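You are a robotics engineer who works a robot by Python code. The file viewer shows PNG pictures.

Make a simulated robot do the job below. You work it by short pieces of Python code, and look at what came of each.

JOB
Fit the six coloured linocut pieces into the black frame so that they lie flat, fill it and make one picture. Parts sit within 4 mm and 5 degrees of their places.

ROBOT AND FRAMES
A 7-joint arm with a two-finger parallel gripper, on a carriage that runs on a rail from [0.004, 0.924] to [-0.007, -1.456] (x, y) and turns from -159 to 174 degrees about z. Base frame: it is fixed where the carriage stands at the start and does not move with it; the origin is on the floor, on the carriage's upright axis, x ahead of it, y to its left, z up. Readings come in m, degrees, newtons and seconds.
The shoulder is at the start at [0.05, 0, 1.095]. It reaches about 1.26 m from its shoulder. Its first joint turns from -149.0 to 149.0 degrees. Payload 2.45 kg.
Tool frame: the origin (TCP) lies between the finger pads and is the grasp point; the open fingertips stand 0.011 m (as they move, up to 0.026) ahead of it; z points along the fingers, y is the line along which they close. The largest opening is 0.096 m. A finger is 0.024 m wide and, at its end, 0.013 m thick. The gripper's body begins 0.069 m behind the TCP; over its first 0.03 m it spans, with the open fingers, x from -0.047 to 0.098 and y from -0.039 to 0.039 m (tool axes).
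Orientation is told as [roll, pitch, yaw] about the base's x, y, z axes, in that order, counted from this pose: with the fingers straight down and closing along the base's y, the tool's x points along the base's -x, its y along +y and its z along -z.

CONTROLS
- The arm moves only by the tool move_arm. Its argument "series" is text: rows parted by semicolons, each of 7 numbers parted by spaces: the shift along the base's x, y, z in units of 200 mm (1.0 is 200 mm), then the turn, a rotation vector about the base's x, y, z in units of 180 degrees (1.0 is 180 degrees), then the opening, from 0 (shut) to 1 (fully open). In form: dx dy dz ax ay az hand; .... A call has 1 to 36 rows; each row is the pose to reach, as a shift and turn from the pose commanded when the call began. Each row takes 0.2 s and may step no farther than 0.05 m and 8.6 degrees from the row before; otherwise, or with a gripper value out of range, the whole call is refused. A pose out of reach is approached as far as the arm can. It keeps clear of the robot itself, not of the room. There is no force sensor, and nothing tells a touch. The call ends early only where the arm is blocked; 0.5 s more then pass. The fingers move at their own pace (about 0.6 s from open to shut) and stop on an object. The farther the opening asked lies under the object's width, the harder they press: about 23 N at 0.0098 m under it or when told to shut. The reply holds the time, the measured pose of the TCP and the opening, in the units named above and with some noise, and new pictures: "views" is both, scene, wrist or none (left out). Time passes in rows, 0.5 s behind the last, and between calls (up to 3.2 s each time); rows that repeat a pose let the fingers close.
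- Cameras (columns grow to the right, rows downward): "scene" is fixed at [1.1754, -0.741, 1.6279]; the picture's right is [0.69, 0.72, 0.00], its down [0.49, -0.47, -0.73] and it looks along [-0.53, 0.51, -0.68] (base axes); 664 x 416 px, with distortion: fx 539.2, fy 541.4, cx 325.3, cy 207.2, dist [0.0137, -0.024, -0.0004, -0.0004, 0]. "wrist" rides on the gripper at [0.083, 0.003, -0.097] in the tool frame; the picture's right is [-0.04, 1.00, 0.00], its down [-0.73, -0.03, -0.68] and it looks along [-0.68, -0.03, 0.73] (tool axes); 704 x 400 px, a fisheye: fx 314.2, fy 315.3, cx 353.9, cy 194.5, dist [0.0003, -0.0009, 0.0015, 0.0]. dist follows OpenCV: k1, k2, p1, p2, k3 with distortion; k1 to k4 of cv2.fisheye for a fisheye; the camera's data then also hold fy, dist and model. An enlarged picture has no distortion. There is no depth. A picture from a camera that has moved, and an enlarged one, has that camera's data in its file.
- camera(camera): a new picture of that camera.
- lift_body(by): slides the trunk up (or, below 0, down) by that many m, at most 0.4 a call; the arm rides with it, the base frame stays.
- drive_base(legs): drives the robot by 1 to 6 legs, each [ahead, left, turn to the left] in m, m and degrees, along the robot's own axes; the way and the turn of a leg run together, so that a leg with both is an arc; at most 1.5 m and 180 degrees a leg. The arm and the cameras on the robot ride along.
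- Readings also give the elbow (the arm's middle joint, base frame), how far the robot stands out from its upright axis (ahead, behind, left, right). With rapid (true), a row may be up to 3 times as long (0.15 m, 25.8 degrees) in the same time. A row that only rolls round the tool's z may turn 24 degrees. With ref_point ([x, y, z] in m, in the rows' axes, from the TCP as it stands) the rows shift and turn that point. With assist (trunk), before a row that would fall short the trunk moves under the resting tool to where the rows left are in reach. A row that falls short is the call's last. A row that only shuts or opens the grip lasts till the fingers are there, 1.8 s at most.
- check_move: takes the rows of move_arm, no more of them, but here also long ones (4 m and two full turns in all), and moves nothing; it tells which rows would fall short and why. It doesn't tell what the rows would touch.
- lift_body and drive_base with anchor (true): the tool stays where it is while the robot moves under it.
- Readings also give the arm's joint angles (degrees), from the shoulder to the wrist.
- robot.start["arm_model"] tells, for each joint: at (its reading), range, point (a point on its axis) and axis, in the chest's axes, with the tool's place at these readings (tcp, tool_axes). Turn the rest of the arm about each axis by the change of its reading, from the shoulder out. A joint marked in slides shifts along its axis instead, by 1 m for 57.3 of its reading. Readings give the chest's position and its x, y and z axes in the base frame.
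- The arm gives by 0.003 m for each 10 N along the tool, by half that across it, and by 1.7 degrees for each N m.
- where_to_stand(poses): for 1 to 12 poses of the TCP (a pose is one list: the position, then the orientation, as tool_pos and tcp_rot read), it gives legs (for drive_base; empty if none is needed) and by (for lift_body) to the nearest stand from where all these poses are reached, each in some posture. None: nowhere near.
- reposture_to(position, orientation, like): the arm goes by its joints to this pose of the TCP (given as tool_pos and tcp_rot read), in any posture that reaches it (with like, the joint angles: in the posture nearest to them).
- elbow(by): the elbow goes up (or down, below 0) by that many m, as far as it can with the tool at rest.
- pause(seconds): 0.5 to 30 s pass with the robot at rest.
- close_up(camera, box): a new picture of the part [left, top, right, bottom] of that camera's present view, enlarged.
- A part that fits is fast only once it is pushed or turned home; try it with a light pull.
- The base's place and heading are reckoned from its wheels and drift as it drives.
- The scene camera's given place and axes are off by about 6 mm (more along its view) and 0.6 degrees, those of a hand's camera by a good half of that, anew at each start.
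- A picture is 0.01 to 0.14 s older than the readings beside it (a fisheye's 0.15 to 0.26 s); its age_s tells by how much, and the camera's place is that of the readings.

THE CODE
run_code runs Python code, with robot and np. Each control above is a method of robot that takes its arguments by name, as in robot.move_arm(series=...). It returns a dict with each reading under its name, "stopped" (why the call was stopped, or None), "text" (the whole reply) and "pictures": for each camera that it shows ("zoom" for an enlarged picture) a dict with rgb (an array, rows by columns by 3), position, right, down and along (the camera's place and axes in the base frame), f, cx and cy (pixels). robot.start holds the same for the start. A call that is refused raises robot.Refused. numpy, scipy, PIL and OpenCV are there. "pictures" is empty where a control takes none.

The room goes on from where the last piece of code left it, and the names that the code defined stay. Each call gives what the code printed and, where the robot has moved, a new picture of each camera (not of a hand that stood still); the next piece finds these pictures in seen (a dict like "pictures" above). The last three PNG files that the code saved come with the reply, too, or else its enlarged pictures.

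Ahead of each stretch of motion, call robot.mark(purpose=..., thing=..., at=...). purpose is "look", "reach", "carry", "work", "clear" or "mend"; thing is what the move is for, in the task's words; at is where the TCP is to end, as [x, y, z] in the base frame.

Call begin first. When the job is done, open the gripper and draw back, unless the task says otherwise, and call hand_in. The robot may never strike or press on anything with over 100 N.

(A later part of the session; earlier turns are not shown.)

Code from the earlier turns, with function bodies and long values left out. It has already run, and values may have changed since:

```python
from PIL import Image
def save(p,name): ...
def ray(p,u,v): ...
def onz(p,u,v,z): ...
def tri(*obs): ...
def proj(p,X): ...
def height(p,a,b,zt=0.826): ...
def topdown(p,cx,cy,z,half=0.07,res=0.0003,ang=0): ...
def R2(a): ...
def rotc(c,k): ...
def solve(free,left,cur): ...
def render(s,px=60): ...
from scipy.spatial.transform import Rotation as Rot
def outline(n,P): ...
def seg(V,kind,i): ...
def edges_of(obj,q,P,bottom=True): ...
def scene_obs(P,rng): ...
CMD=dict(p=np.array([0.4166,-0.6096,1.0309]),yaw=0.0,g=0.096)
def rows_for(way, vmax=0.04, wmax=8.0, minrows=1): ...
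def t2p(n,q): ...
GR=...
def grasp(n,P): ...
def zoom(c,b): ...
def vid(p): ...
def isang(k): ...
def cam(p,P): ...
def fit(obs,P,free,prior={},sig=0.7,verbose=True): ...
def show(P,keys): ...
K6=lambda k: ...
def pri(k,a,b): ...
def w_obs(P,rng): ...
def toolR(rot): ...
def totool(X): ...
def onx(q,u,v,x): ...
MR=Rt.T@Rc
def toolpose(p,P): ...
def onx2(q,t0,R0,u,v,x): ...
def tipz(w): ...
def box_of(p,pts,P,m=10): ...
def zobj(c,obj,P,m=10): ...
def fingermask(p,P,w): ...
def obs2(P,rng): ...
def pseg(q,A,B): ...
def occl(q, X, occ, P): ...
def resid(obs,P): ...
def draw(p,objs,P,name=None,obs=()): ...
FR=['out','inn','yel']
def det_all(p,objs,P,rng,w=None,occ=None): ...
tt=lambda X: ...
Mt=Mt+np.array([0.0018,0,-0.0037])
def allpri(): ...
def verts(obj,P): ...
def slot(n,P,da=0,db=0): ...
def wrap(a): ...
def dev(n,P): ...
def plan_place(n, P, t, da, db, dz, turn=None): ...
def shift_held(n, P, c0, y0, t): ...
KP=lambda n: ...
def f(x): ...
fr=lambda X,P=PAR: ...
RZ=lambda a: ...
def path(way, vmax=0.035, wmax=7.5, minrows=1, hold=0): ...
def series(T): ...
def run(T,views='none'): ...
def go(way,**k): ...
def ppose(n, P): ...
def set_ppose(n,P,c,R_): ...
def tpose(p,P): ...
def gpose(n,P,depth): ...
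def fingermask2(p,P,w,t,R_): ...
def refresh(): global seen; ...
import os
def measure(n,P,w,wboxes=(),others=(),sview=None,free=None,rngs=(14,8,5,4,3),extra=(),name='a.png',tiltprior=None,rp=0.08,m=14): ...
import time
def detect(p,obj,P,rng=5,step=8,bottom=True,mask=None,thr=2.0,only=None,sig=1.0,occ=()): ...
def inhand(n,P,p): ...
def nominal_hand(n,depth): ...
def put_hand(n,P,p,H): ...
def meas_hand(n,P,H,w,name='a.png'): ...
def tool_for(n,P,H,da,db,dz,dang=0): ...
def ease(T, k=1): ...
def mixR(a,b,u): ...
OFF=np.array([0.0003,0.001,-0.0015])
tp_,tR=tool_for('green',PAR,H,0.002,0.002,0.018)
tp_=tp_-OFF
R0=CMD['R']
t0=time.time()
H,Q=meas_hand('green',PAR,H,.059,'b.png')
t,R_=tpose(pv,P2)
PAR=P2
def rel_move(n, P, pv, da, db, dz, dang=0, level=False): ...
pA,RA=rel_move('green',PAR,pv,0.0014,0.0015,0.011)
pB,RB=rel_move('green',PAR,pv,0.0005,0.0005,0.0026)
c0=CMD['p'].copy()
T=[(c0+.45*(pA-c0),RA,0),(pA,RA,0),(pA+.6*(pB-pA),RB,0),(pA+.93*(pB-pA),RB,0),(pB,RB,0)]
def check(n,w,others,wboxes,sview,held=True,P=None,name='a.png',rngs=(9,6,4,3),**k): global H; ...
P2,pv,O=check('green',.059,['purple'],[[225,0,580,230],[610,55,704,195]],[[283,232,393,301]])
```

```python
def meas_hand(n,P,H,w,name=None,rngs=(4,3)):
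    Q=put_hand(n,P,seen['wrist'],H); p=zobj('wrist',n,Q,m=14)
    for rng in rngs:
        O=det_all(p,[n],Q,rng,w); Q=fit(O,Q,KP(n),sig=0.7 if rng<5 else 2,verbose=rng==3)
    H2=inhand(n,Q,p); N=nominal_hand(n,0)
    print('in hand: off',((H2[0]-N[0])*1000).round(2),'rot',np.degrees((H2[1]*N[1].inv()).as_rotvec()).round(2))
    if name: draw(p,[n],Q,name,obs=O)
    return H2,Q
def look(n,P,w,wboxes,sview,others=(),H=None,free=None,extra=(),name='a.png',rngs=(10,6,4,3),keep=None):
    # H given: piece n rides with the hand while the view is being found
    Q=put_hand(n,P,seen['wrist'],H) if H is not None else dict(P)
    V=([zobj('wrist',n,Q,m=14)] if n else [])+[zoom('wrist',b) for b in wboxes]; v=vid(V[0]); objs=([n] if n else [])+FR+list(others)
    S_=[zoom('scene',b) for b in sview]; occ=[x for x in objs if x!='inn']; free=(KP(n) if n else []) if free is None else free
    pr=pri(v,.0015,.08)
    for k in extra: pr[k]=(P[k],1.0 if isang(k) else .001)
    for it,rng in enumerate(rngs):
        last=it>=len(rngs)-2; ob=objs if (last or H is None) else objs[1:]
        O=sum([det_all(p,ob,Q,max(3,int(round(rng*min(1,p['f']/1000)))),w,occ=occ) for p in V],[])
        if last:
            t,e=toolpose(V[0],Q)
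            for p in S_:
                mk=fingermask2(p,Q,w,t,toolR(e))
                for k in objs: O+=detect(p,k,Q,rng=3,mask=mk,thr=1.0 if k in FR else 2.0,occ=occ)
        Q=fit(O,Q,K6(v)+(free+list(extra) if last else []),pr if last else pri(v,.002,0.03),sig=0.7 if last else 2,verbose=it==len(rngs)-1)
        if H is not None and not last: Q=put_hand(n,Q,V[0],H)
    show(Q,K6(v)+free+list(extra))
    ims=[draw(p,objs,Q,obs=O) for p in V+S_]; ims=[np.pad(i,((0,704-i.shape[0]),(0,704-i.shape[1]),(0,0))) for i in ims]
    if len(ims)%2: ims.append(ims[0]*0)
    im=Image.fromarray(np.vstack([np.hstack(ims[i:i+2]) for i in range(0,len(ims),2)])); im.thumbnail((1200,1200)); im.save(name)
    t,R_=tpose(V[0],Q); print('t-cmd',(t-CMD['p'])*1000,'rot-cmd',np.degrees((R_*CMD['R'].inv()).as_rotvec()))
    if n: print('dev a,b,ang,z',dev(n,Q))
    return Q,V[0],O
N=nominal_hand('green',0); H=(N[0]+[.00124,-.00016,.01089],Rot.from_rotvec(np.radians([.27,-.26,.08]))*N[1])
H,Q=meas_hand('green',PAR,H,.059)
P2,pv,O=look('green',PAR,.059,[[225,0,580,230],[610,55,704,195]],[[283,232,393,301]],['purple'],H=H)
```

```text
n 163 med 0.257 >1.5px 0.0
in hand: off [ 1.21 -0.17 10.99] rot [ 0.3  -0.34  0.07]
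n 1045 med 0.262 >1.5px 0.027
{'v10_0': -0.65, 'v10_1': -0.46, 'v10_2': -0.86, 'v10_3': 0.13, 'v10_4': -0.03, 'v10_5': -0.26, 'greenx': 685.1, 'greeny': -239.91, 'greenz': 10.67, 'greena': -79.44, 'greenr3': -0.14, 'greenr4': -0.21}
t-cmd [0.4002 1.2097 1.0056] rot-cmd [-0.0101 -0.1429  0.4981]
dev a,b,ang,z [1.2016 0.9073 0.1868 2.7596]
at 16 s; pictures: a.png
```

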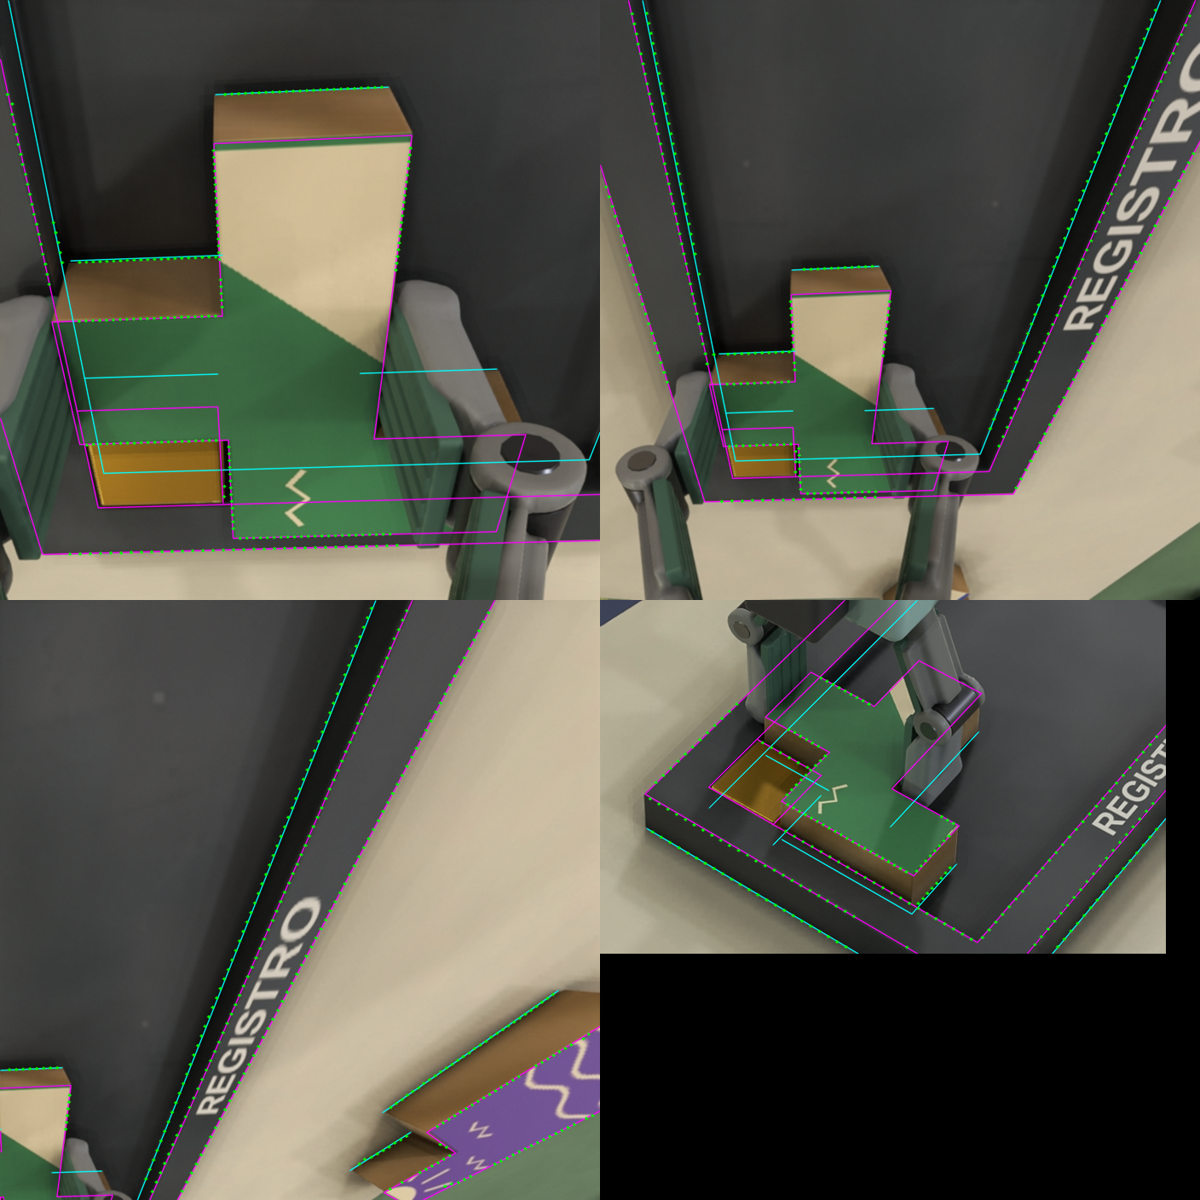

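```python
PAR=P2
pB,RB=rel_move('green',PAR,pv,-0.0007,-0.0007,0.0018); c0=CMD['p'].copy()
r=run([(c0+.9*(pB-c0),RB,0),(pB,RB,0)]); refresh()
P2,pv,O=look('green',PAR,.059,[[225,0,580,230],[610,55,704,195]],[[283,232,393,301]],['purple'],H=H)
```

```text
t 16.8 cmd [ 0.6672 -0.2383  0.8531] [ -0.14   0.24 -80.09] | read [0.667, -0.2361, 0.8541] [-0.1, 0.2, -80.1] w 0.0592 stop None rows 2 j [21.0, 88.0, 5.8, 5.8, 0.2, -88.1, 59.2]
n 861 med 0.291 >1.5px 0.06
{'v11_0': 0.4, 'v11_1': 2.29, 'v11_2': 4.86, 'v11_3': -0.14, 'v11_4': 0.31, 'v11_5': -0.16, 'greenx': 685.24, 'greeny': -246.79, 'greenz': 9.38, 'greena': -79.64, 'greenr3': -0.21, 'greenr4': -0.52}
t-cmd [ 2.0561 -3.779   0.4897] rot-cmd [-0.1773 -0.2869  0.3379]
dev a,b,ang,z [ 0.1032 -5.8845 -0.0168  1.4675]
at 17 s; pictures: scene, wrist, a.png
```

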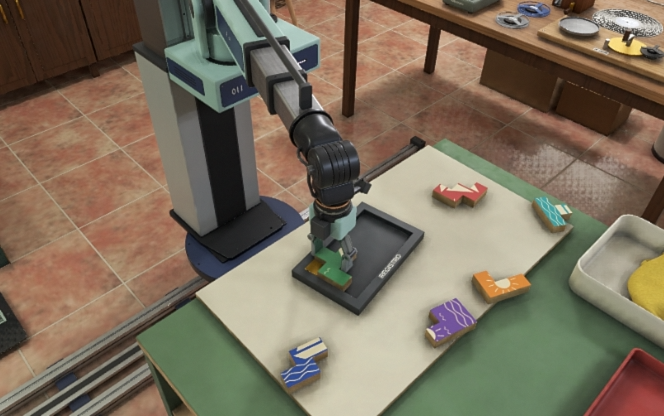

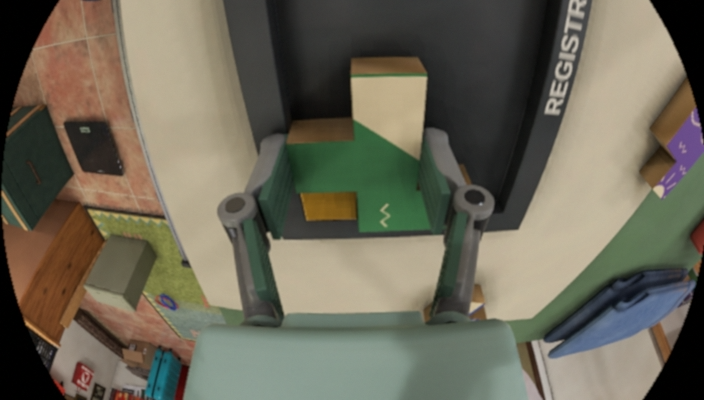

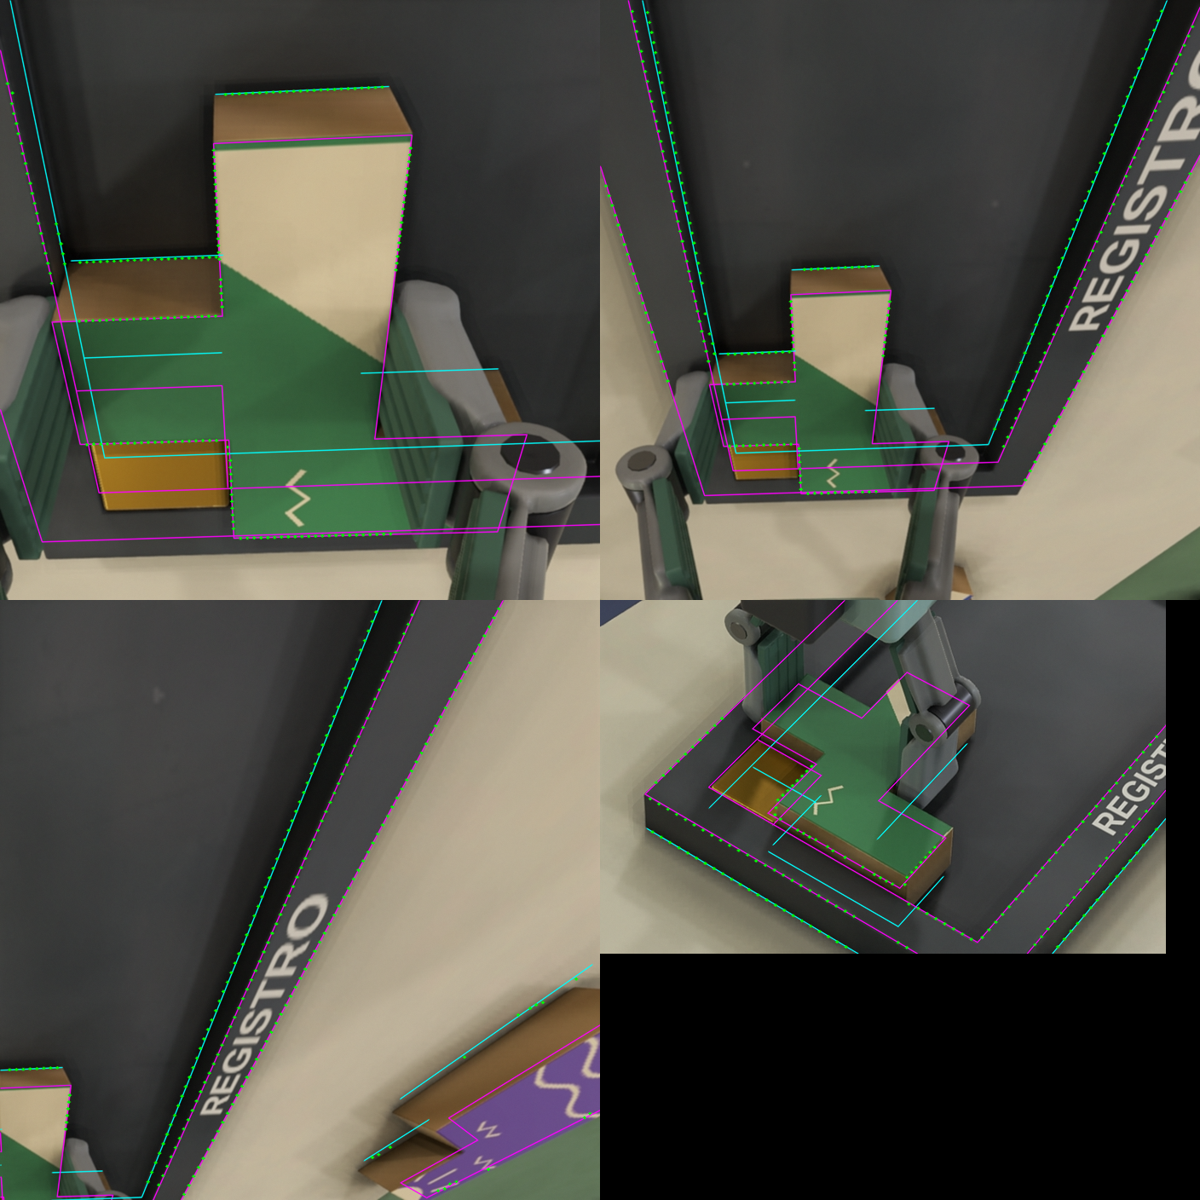

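```python
def set_view(P,p,t,R_):
    Q=dict(P); v=vid(p); Rt_=R_.as_matrix()@np.diag([-1,1,-1.]); Rc=Rt_@MR; pc=t+Rt_@Mt
    Rm=np.array([p['right'],p['down'],p['along']]).T; U,_,V=np.linalg.svd(Rm); Rm=U@V
    d=np.r_[Rm.T@(pc-p['position']),np.degrees(Rot.from_matrix(Rm.T@Rc).as_rotvec())]
    for i in range(6): Q[v+str(i)]=d[i]-P['w%d'%i]
    return Q
LAST=dict(dt=np.array([.0004,.0012,.001]),dR=Rot.from_rotvec(np.radians([0,-.14,.4])))
def predicted(P): return set_view(P,seen['wrist'],CMD['p']+LAST['dt'],LAST['dR']*CMD['R'])
def note_pose(P,pv):
    t,R_=tpose(pv,P); LAST.update(dt=t-CMD['p'],dR=R_*CMD['R'].inv())
P2,pv,O=look('green',predicted(PAR),.059,[[225,0,580,230],[610,55,704,195]],[[283,232,393,301]],['purple'],H=H,rngs=(6,4,4,3))
```

```text
n 996 med 0.278 >1.5px 0.041
{'v11_0': 0.37, 'v11_1': -2.64, 'v11_2': -0.03, 'v11_3': -0.05, 'v11_4': 0.24, 'v11_5': -0.32, 'greenx': 684.09, 'greeny': -239.78, 'greenz': 9.5, 'greena': -79.56, 'greenr3': -0.12, 'greenr4': -0.45}
t-cmd [0.9299 3.2094 0.6405] rot-cmd [-0.1174 -0.1214  0.4073]
dev a,b,ang,z [0.2315 1.2227 0.0702 1.5903]
at 17 s; pictures: a.png
```

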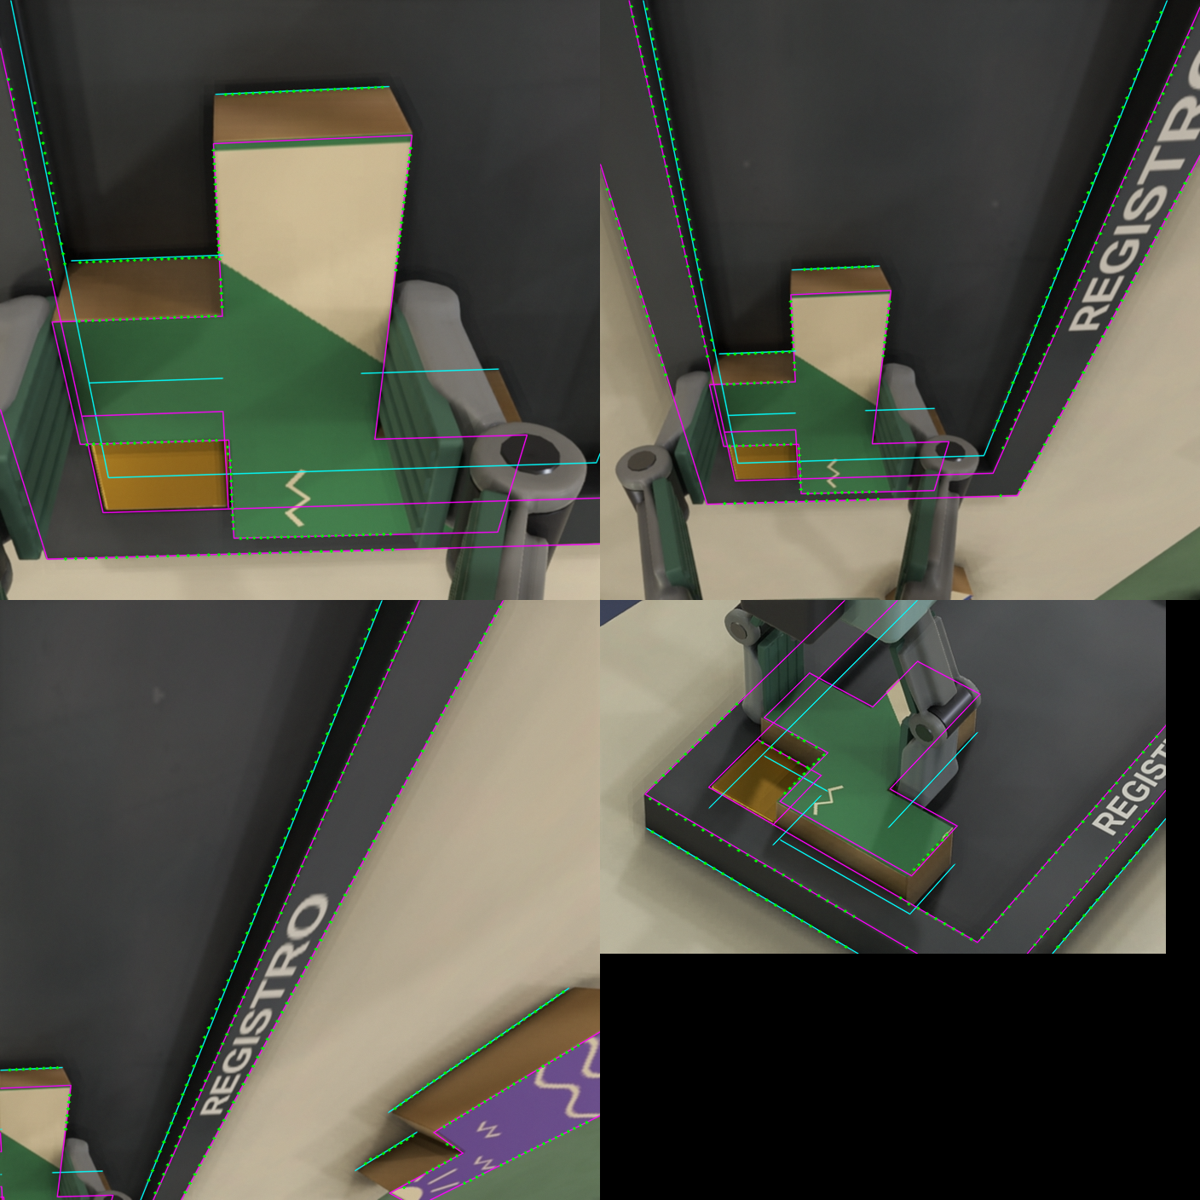

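```python
def settle():
    r=robot.pause(seconds=0.5); print('t',r['t'],r['tool_pos'],r['tcp_rot'],r['gripper_width']); refresh()
settle()
P2,pv,O=look('green',predicted(PAR),.059,[[225,0,580,230],[610,55,704,195]],[[283,232,393,301]],['purple'],H=H,rngs=(6,4,4,3))
```

```text
t 17.3 [0.667, -0.2361, 0.854] [-0.1, 0.1, -80.2] 0.0592
n 1031 med 0.259 >1.5px 0.026
{'v12_0': 0.01, 'v12_1': -2.12, 'v12_2': 0.76, 'v12_3': -0.0, 'v12_4': 0.08, 'v12_5': -0.17, 'greenx': 683.45, 'greeny': -240.77, 'greenz': 9.04, 'greena': -79.89, 'greenr3': -0.22, 'greenr4': -0.12}
t-cmd [0.3555 2.3142 0.2789] rot-cmd [-0.1121 -0.0198  0.1637]
dev a,b,ang,z [-0.574   0.3629 -0.2627  1.1268]
at 17 s; pictures: scene, wrist, a.png
```

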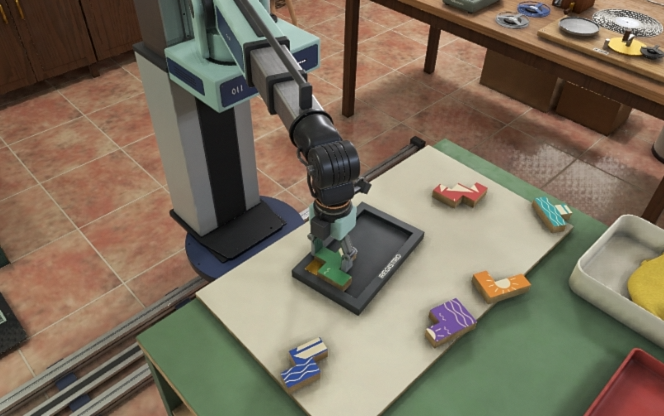

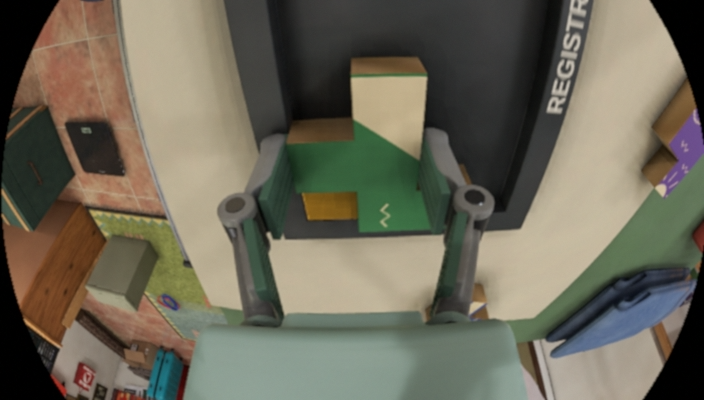

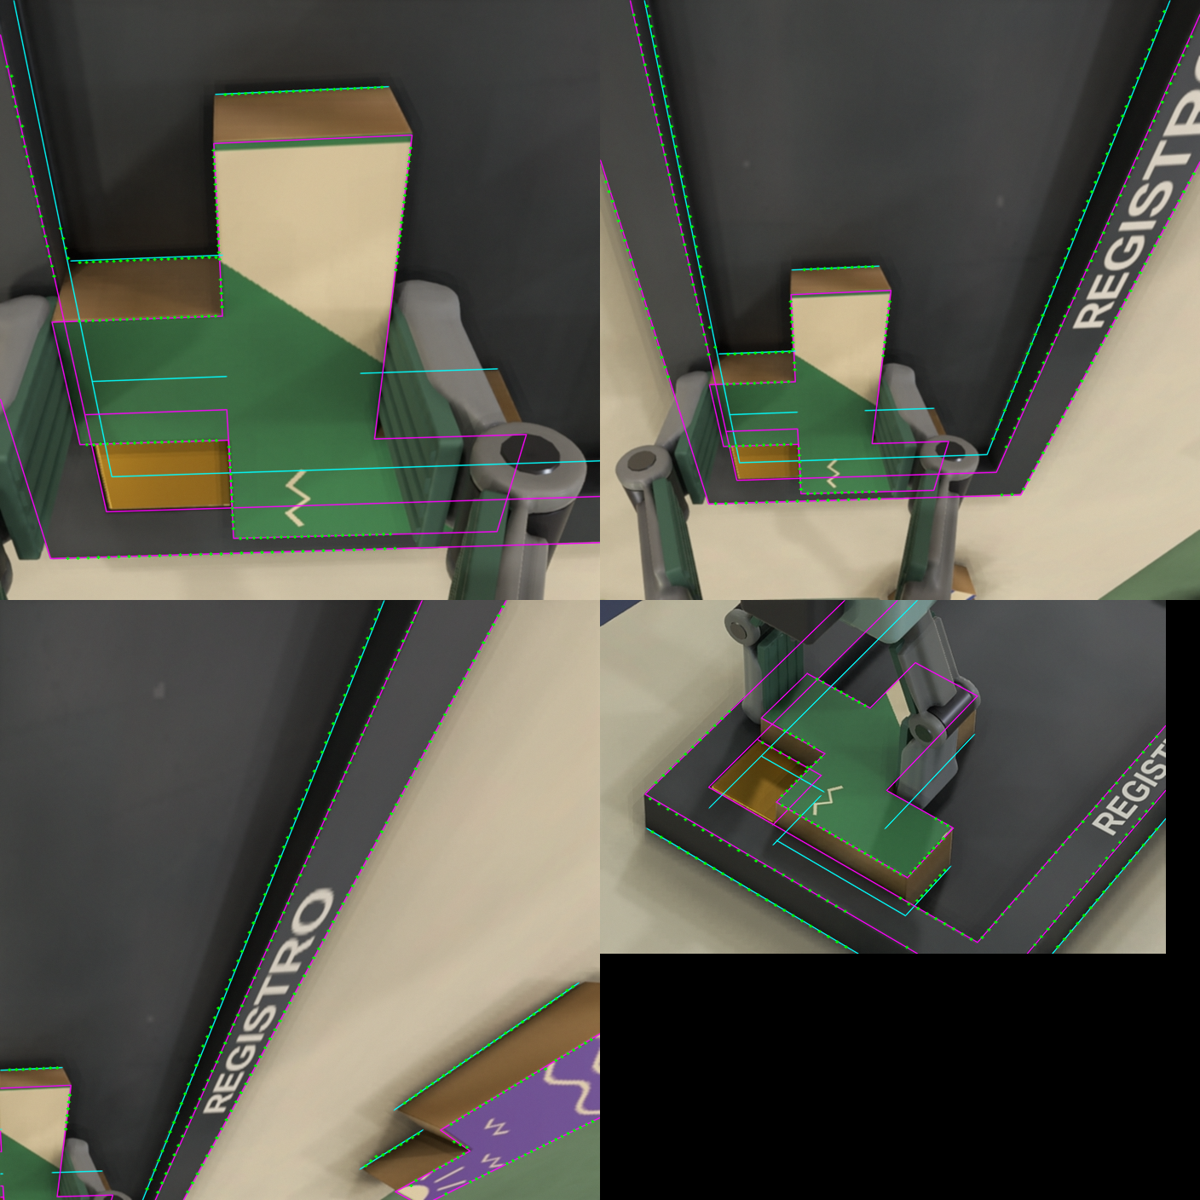

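```python
PAR=P2; note_pose(PAR,pv)
pB,RB=rel_move('green',PAR,pv,-0.0006,-0.0007,0.0012,dang=-0.05)
r=run([(pB,RB,0),(pB,RB,0)])
robot.mark(purpose='clear',thing='green linocut piece',at=(pB+[0,0,0.04]).round(4).tolist())
r=run([(pB,RB,0.072),(pB+[0,0,0.004],RB,0.072),(pB+[0,0,0.02],RB,0.074),(pB+[0.003,-0.004,0.04],RB,0.076)])
GR['blue']=((3.51,1.0),0,2)
gp,gR=gpose('blue',PAR,0.0105); OFF=np.array([0.0004,0.0014,0.0003]); print(gp,gR.as_euler('xyz',degrees=True))
robot.mark(purpose='reach',thing='blue linocut piece',at=gp.round(4).tolist())
c0=CMD['p'].copy(); hv=gp-OFF+[0,0,0.026]
T=ease(path([(c0+0.45*(hv-c0)*[1,1,0]+[0,0,0.012],mixR(RB,gR,0.5),0.078),(c0+0.92*(hv-c0)*[1,1,0]+[0,0,0.0],gR,0.078),(hv,gR,0.078)],vmax=0.04,wmax=8))
r=run(T); refresh()
```

```text
t 17.8 cmd [ 0.6674 -0.2394  0.8531] [ -0.14   0.24 -79.87] | read [0.667, -0.2366, 0.8541] [-0.1, 0.3, -80.2] w 0.0592 stop None rows 2 j [21.1, 88.0, 5.8, 5.8, 0.2, -88.2, 59.0]
t 19.6 cmd [ 0.6704 -0.2434  0.8931] [ -0.14   0.24 -79.87] | read [0.6714, -0.2424, 0.8935] [-0.1, 0.3, -80.2] w 0.0755 stop None rows 4 j [21.4, 91.3, 6.0, 6.0, 0.3, -91.6, 58.7]
[ 0.8091 -0.4414  0.8447] [  0.       0.     -14.4449]
t 22.3 cmd [ 0.8087 -0.4428  0.8704] [  0.     0.   -14.44] | read [0.8096, -0.4414, 0.8731] [0.3, -0.1, -14.7] w 0.077 stop None rows 12 j [30.2, 89.6, 12.0, 12.0, 0.2, -89.7, -15.5]
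at 22 s; pictures: scene, wrist
```

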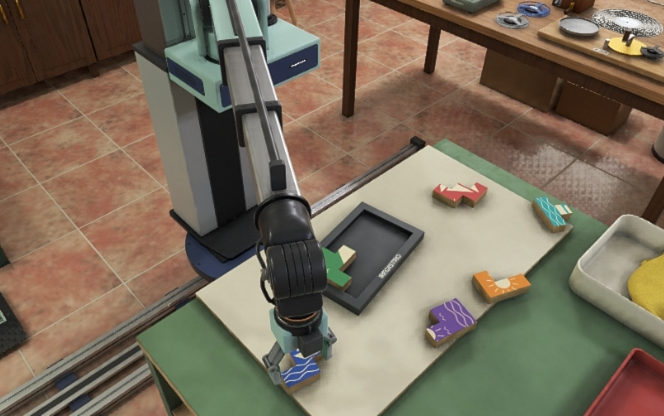

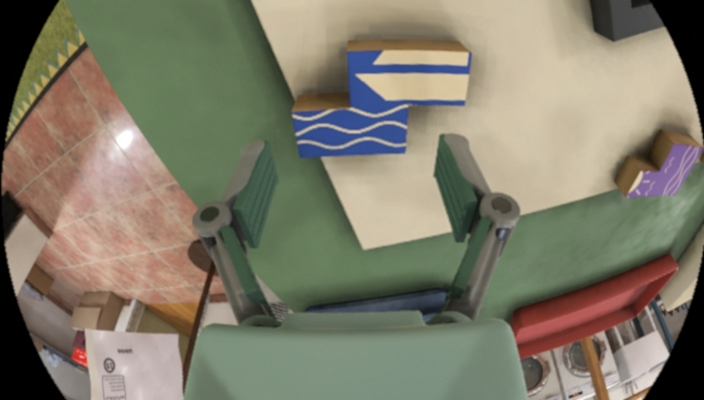

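```python
settle()
PAR.update(greenz=PAR['fh']-PAR['fd'],greenr3=0,greenr4=0); w,a=slot('green',PAR,-.0006,-.0003); PAR.update(greenx=w[0],greeny=w[1],greena=a)
P2,pv,O=look('blue',PAR,.078,[[585,0,704,200]],[[283,232,393,301]],['purple','green'],free=[],rngs=(12,7,4,3),extra=['greenx','greeny','greena'])
t,R_=tpose(pv,P2); gp,gR=gpose('blue',P2,0.0105); print('to go',(gp-t)*1000,np.degrees((gR*R_.inv()).as_rotvec())); print(dev('green',P2))
```

```text
t 22.8 [0.81, -0.4414, 0.8728] [0.3, -0.1, -14.7] 0.077
n 641 med 0.26 >1.5px 0.009
{'v13_0': 0.58, 'v13_1': -0.56, 'v13_2': 1.33, 'v13_3': 0.03, 'v13_4': -0.05, 'v13_5': 0.06, 'greenx': 683.23, 'greeny': -241.67, 'greena': 280.62}
t-cmd [1.1397 2.1018 0.1735] rot-cmd [ 0.2147 -0.206  -0.2261]
dev a,b,ang,z [  34.2693 -205.5659  -24.8192   -7.9112]
to go [ -0.7397  -0.7018 -25.8735] [-0.2147  0.206   0.2261]
[-0.95   -0.4868  0.246   0.    ]
at 23 s; pictures: scene, wrist, a.png
```

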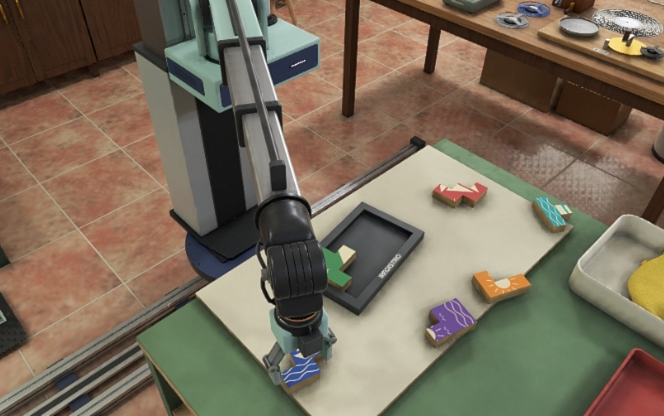

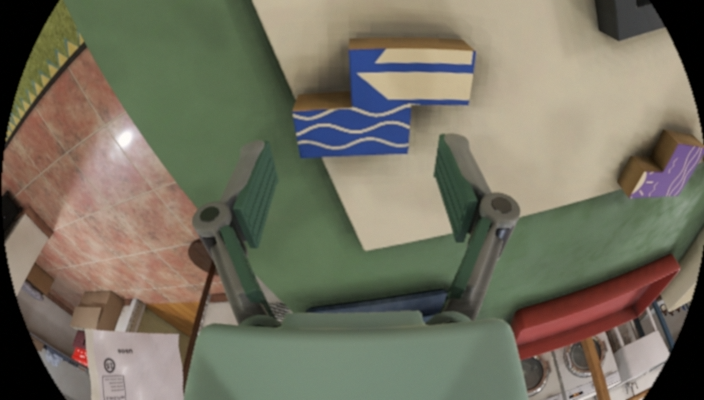

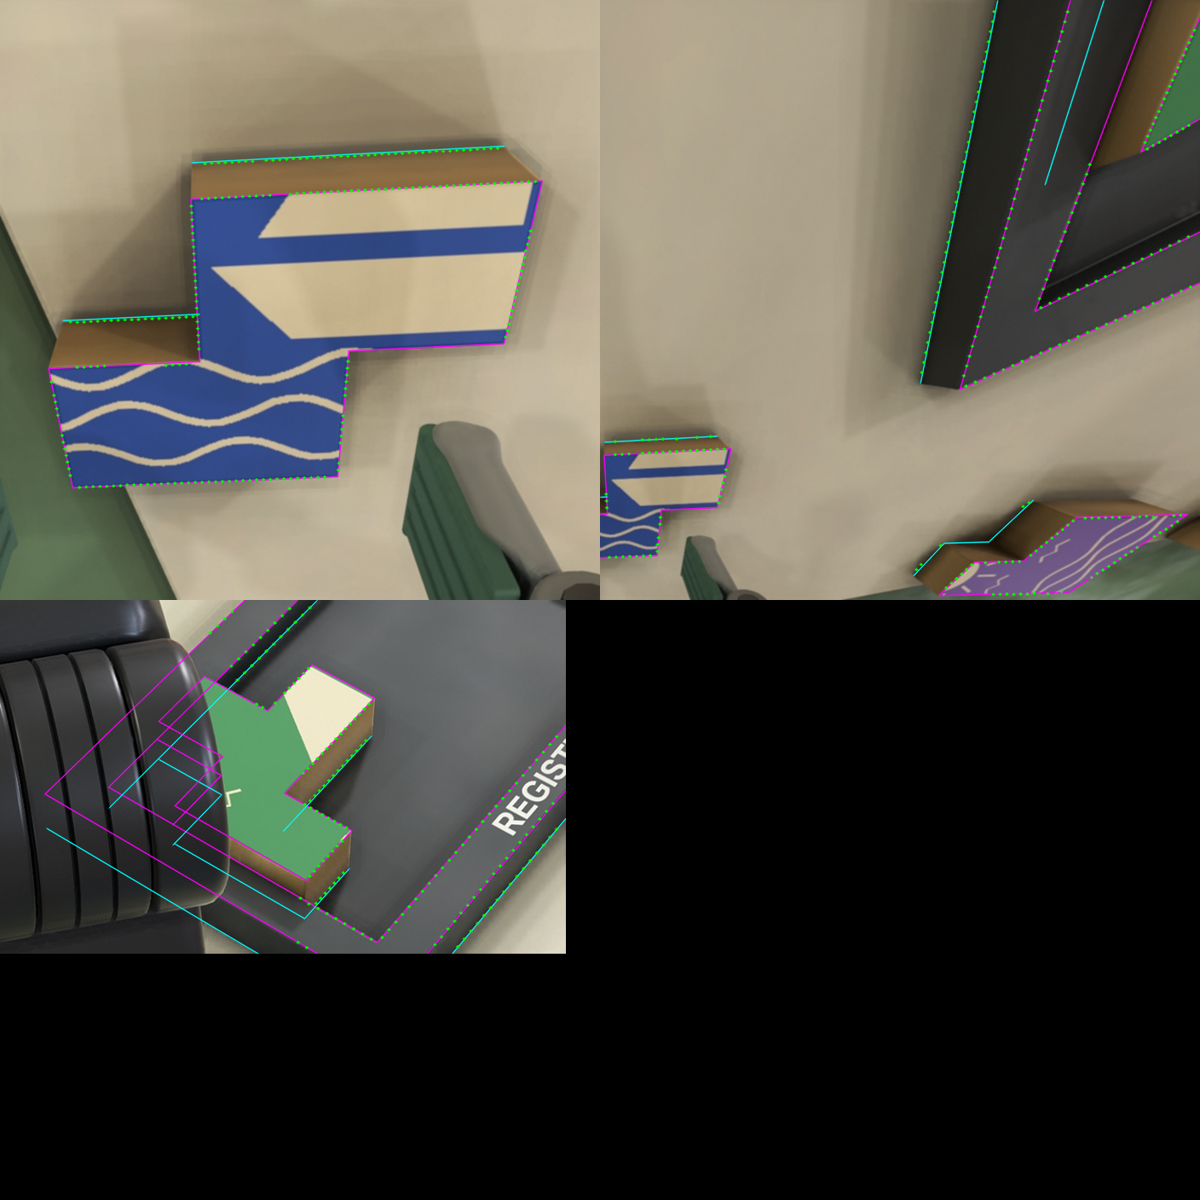

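```python
PAR=P2; note_pose(PAR,pv)
def pick(n,P,pv,depth=0.0105,lift=0.02):
    t,R_=tpose(pv,P); gp,gR=gpose(n,P,depth); c0=CMD['p'].copy(); c1=c0+gp-t
    R1=RZ(np.degrees((gR*R_.inv()).as_rotvec()[2]))*CMD['R']; g=CMD['g']
    d=c1-c0
    T=[(c0+d*[min(1,2*u),min(1,2*u),u],R1,g) for u in(0.35,0.75,0.95,1.0)]+[(c1,R1,0.0)]*3
    robot.mark(purpose='reach',thing=n+' linocut piece',at=c1.round(4).tolist())
    r=run(T); return c1,R1,r
def lift(n,to,h=0.022):
    c1,R1=CMD['p'].copy(),CMD['R']
    robot.mark(purpose='carry',thing=n+' linocut piece',at=np.round(to,4).tolist())
    r=run([(c1+[0,0,u*h],R1,0.0) for u in(0.2,0.6,1.0)]); refresh(); return r
c1,R1,r=pick('blue',PAR,pv); refresh()
H,Q=meas_hand('blue',PAR,nominal_hand('blue',0.0105),.059,'a.png',rngs=(12,7,4,3))
assert 0.057<r['gripper_width']<0.061
lift('blue',tool_for('blue',PAR,H,0,0,0.001)[0])
H,Q=meas_hand('blue',PAR,H,.059,'b.png',rngs=(6,4,3))
```

```text
t 24.9 cmd [ 0.8079 -0.4435  0.8445] [  0.     0.   -14.22] | read [0.8089, -0.44, 0.8471] [0.1, -0.1, -14.2] w 0.0593 stop None rows 7 j [30.2, 87.9, 12.0, 12.0, 0.1, -87.8, -16.0]
n 159 med 0.232 >1.5px 0.132
in hand: off [-0.76 -0.47 13.78] rot [-3.19  3.55 -1.34]
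t 26.0 cmd [ 0.8079 -0.4435  0.8665] [  0.     0.   -14.22] | read [0.8094, -0.4417, 0.8663] [0.1, -0.1, -14.2] w 0.0593 stop None rows 3 j [30.2, 89.2, 12.0, 12.0, 0.1, -89.1, -16.0]
n 168 med 0.256 >1.5px 0.107
in hand: off [-0.94 -0.49 14.09] rot [-3.54  3.83 -1.48]
at 26 s; pictures: scene, wrist, a.png, b.png
```

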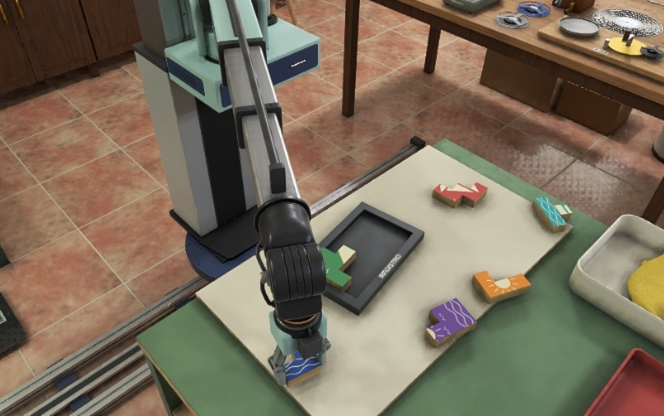

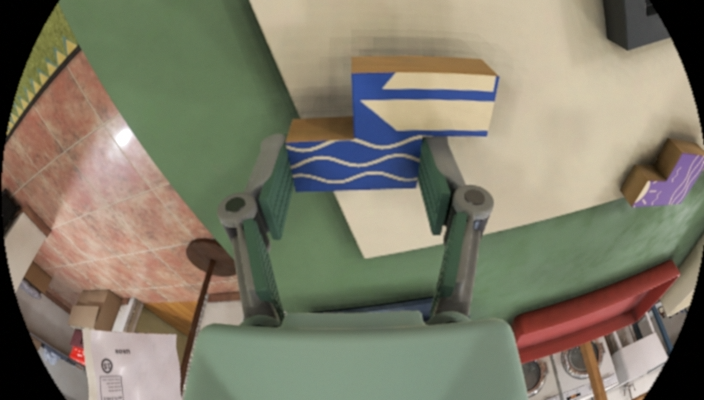

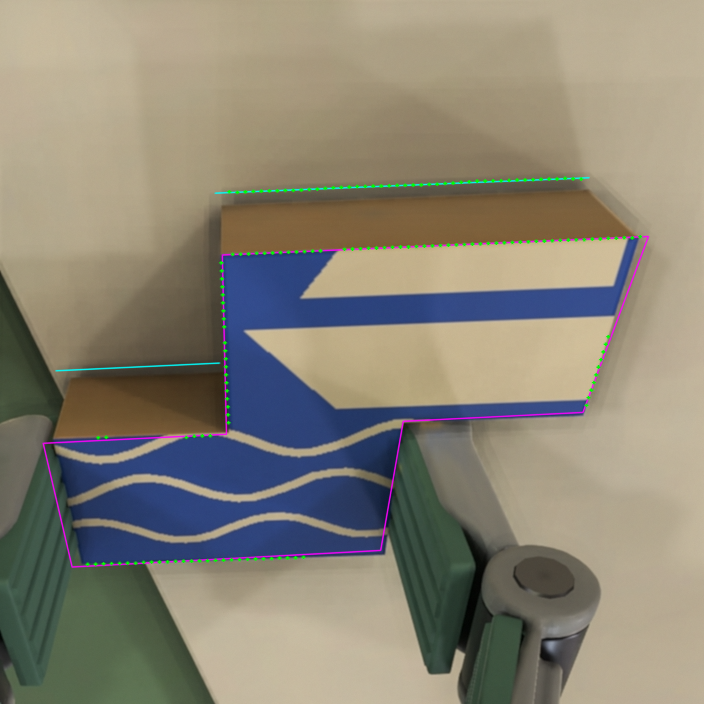

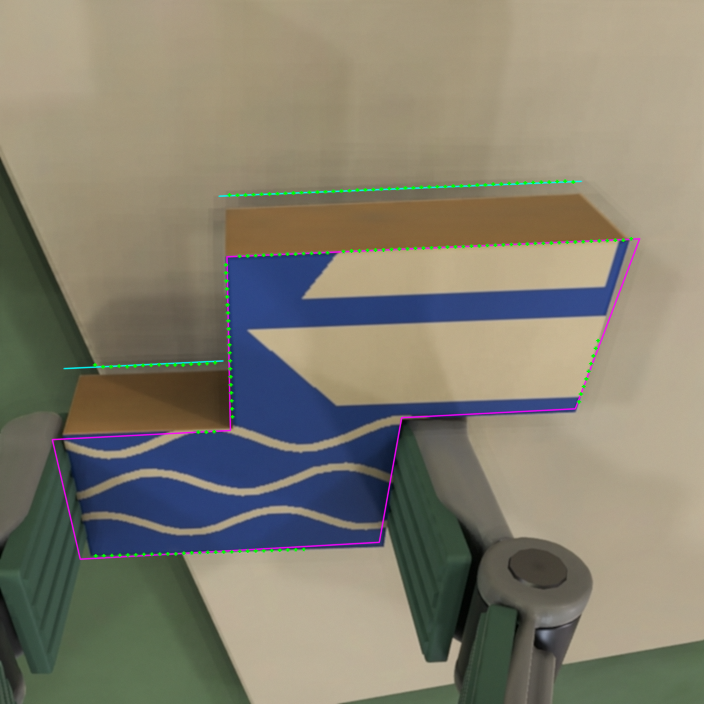

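```python
def meas_hand(n,P,H,w,name=None,coarse=False):
    Q=put_hand(n,P,seen['wrist'],H); p=zobj('wrist',n,Q,m=14); mk=fingermask(p,Q,w)
    for rng in ((12,7) if coarse else ())+(4,3,3):
        O=detect(p,n,Q,rng=rng,sig=1.5,mask=mk,bottom=rng<4,occ=[n],step=6)
        Q=fit(O,Q,KP(n)[:4] if rng>4 else KP(n),{k:(Q[k],0.7) for k in KP(n)[4:]},sig=0.7 if rng<5 else 2,verbose=False)
    r_=np.concatenate(resid(O,Q)); H2=inhand(n,Q,p); N=nominal_hand(n,0)
    print('in hand: off',((H2[0]-N[0])*1000).round(2),'rot',np.degrees((H2[1]*N[1].inv()).as_rotvec()).round(2),'n',len(r_),'rms',r_.std().round(2))
    if name: draw(p,[n],Q,name,obs=O)
    return H2,Q
H,Q=meas_hand('blue',PAR,nominal_hand('blue',0.0105),.059,'b.png',coarse=True)
```

```text
in hand: off [ 1.25  0.01 10.56] rot [ 0.26 -0.04  0.1 ] n 241 rms 0.52
at 26 s; pictures: b.png
```

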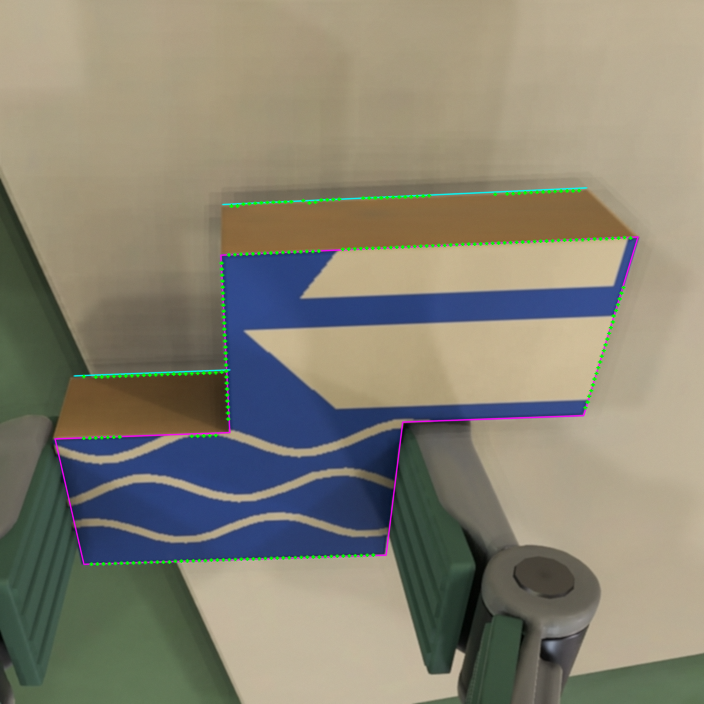

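```python
def carry(n,da,db,turn=None,dz=0.026,off=None,via=None):
    tp_,tR=tool_for(n,PAR,H,da,db,dz); tp_=tp_-(OFF if off is None else off); c0=CMD['p'].copy(); R0=CMD['R']
    y0=R0.as_euler('xyz',degrees=True)[2]; dy=wrap(tR.as_euler('xyz',degrees=True)[2]-y0)
    if turn is not None: dy=turn+wrap(dy-turn)
    res=tR*(RZ(dy)*R0).inv()
    Ru=lambda u:Rot.from_rotvec(u*res.as_rotvec())*RZ(u*dy)*R0
    zt_=tp_[2]+0.018; xy=lambda u:c0[:2]+u*(tp_[:2]-c0[:2])
    way=[(np.r_[xy(0.1),zt_-0.008],Ru(0.08),0),(np.r_[xy(0.25),zt_],Ru(0.25),0),(np.r_[xy(0.55),zt_],Ru(0.6),0),(np.r_[xy(0.88),zt_-0.002],Ru(0.93),0),(np.r_[xy(0.98),tp_[2]+0.007],tR,0),(tp_,tR,0)]
    T=path(way,vmax=0.03,wmax=7.5); print('turn',dy,'rows',len(T))
    robot.mark(purpose='carry',thing=n+' linocut piece',at=(tp_-[0,0,dz-0.001]).round(4).tolist())
    r=run(T); settle(); return r
r=carry('blue',-0.0002,0.0012)
H,Q=meas_hand('blue',PAR,H,.059)
```

```text
turn 24.492919978768583 rows 9
t 28.3 cmd [ 0.743  -0.2395  0.8783] [-0.26  0.04 10.27] | read [0.7429, -0.2392, 0.8789] [-0.2, 0.0, 10.3] w 0.0593 stop None rows 9 j [18.9, 90.0, 7.8, 7.8, -0.2, -89.9, -29.2]
t 28.8 [0.743, -0.2392, 0.8787] [-0.2, 0.0, 10.3] 0.0593
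in hand: off [ 1.24 -0.01 10.56] rot [ 0.56 -0.12  0.22] n 259 rms 0.48
at 29 s; pictures: scene, wrist, 147_zoom.png
```

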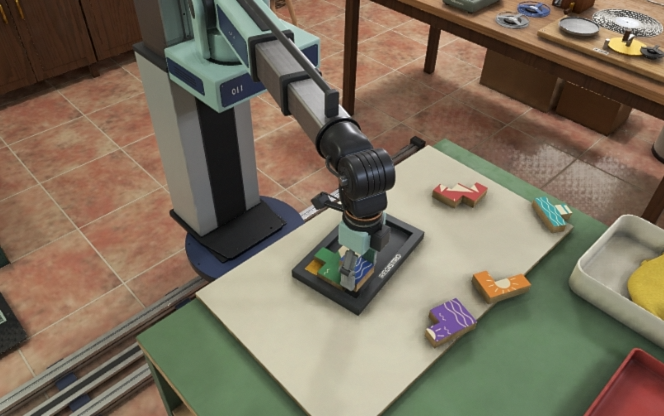

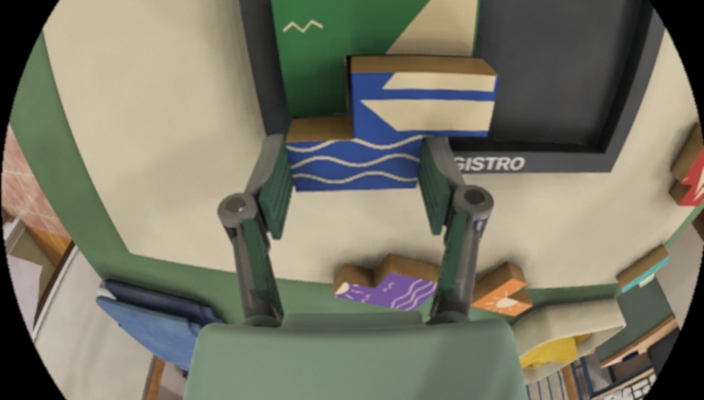

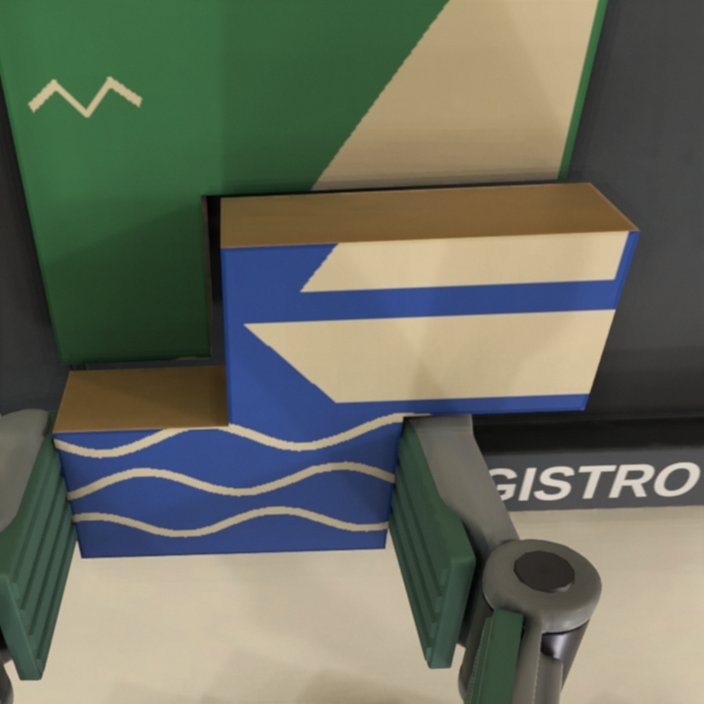

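```python
LAST.update(dt=np.array([.0003,.0008,.0005]),dR=Rot.identity())
WB=[[235,0,670,185],[325,245,535,320]]
P2,pv,O=look('blue',predicted(PAR),.059,WB,[[283,232,393,301]],['green','purple','orange'],H=H,rngs=(10,6,4,4,3),extra=['greenx','greeny','greena'])
print('green',dev('green',P2))
```

```text
n 1016 med 0.254 >1.5px 0.045
{'v16_0': -0.03, 'v16_1': -0.82, 'v16_2': 0.39, 'v16_3': 0.0, 'v16_4': 0.12, 'v16_5': 0.13, 'bluex': 725.21, 'bluey': -225.11, 'bluez': 31.92, 'bluea': 10.47, 'bluer3': 0.51, 'bluer4': -0.06, 'greenx': 683.45, 'greeny': -241.47, 'greena': 280.33}
t-cmd [-1.2234  2.119  -1.7844] rot-cmd [ 0.3367 -0.1418  0.0217]
dev a,b,ang,z [-1.6911  2.241   0.0969 24.0132]
green [-0.6977 -0.3307 -0.045   0.    ]
at 29 s; pictures: a.png
```

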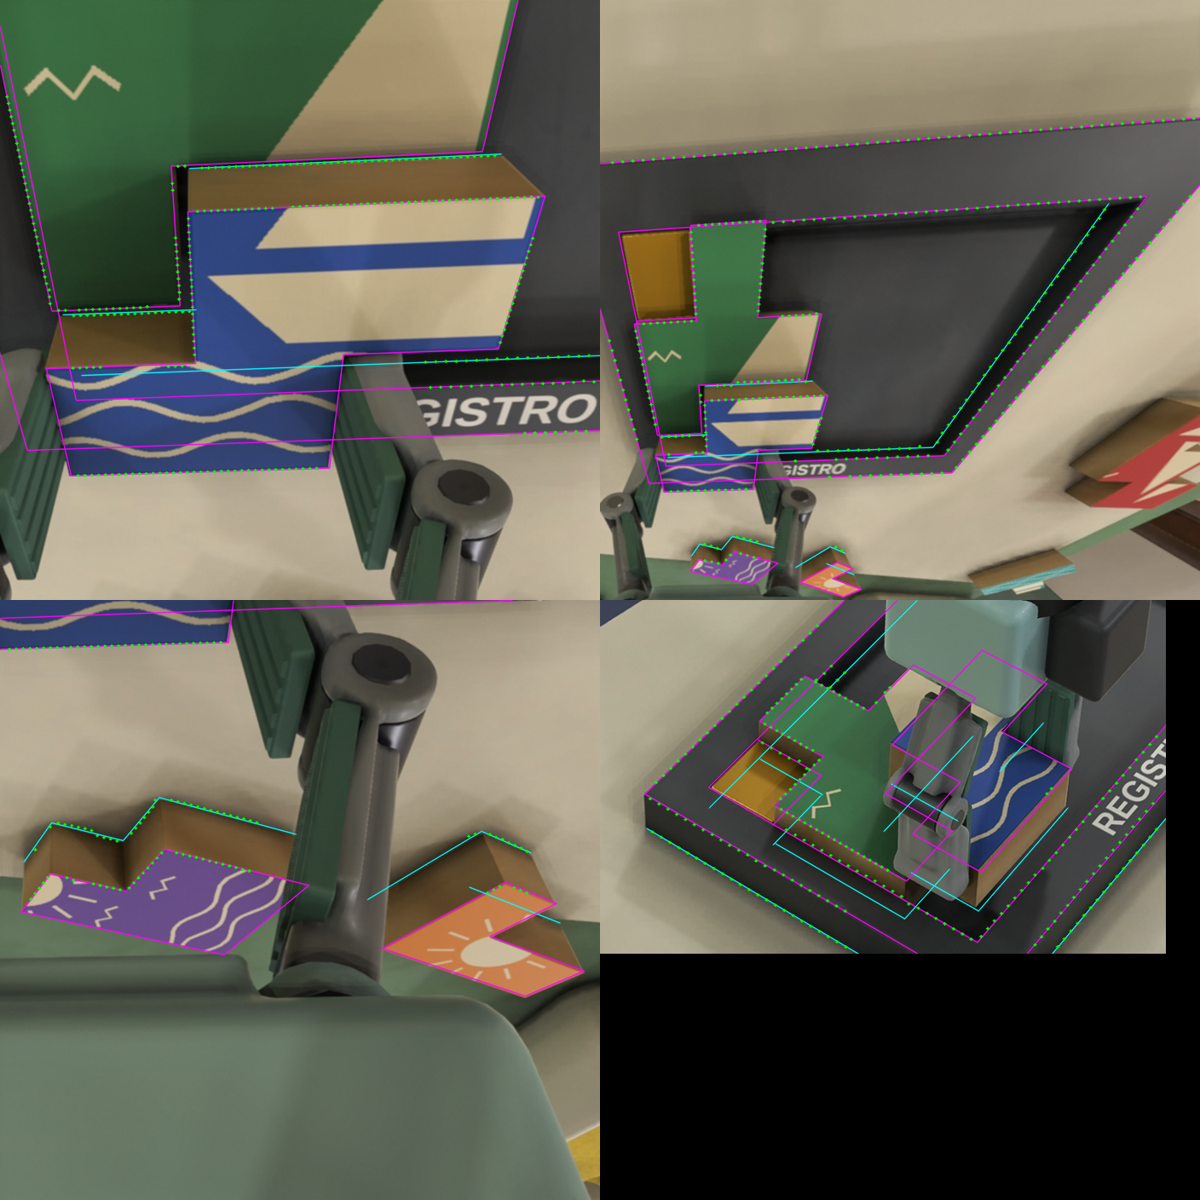

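```python
PAR=P2; note_pose(PAR,pv); BIG=list(O)
def step_to(n,pts,level=False):
    T=[]
    for da,db,dz in pts:
        p,R_=rel_move(n,PAR,pv,da/1e3,db/1e3,dz/1e3,level=level); T.append((p,R_,0.0))
    r=run(T); settle(); return r
step_to('blue',[(0.1,0.9,24),(0.1,0.7,23.3),(0.1,0.7,18),(0.1,0.7,14.5)],level=True)
P2,pv,O=look('blue',predicted(PAR),.059,WB,[[283,232,393,301]],['green','purple','orange'],H=H,rngs=(7,5,4,3),extra=['greenx','greeny','greena'])
print('green',dev('green',P2))
```

```text
t 30.2 cmd [ 0.745  -0.2406  0.8689] [-0.74  0.19 10.18] | read [0.7448, -0.2389, 0.8692] [-0.5, 0.4, 10.2] w 0.0593 stop None rows 4 j [18.8, 89.3, 7.9, 7.9, -0.6, -89.3, -29.0]
t 30.7 [0.7448, -0.2389, 0.8692] [-0.5, 0.4, 10.2] 0.0593
n 1023 med 0.271 >1.5px 0.052
{'v17_0': 0.45, 'v17_1': -1.48, 'v17_2': 0.98, 'v17_3': 0.04, 'v17_4': 0.1, 'v17_5': 0.01, 'bluex': 727.23, 'bluey': -226.45, 'bluez': 22.93, 'bluea': 9.93, 'bluer3': -0.94, 'bluer4': 0.78, 'greenx': 683.49, 'greeny': -241.48, 'greena': 280.2}
t-cmd [-0.6794  2.2393 -2.2099] rot-cmd [0.4352 0.1294 0.0878]
dev a,b,ang,z [ 0.064   0.5664 -0.4409 15.023 ]
green [-0.6665 -0.3403 -0.177   0.    ]
at 31 s; pictures: scene, wrist, a.png
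```

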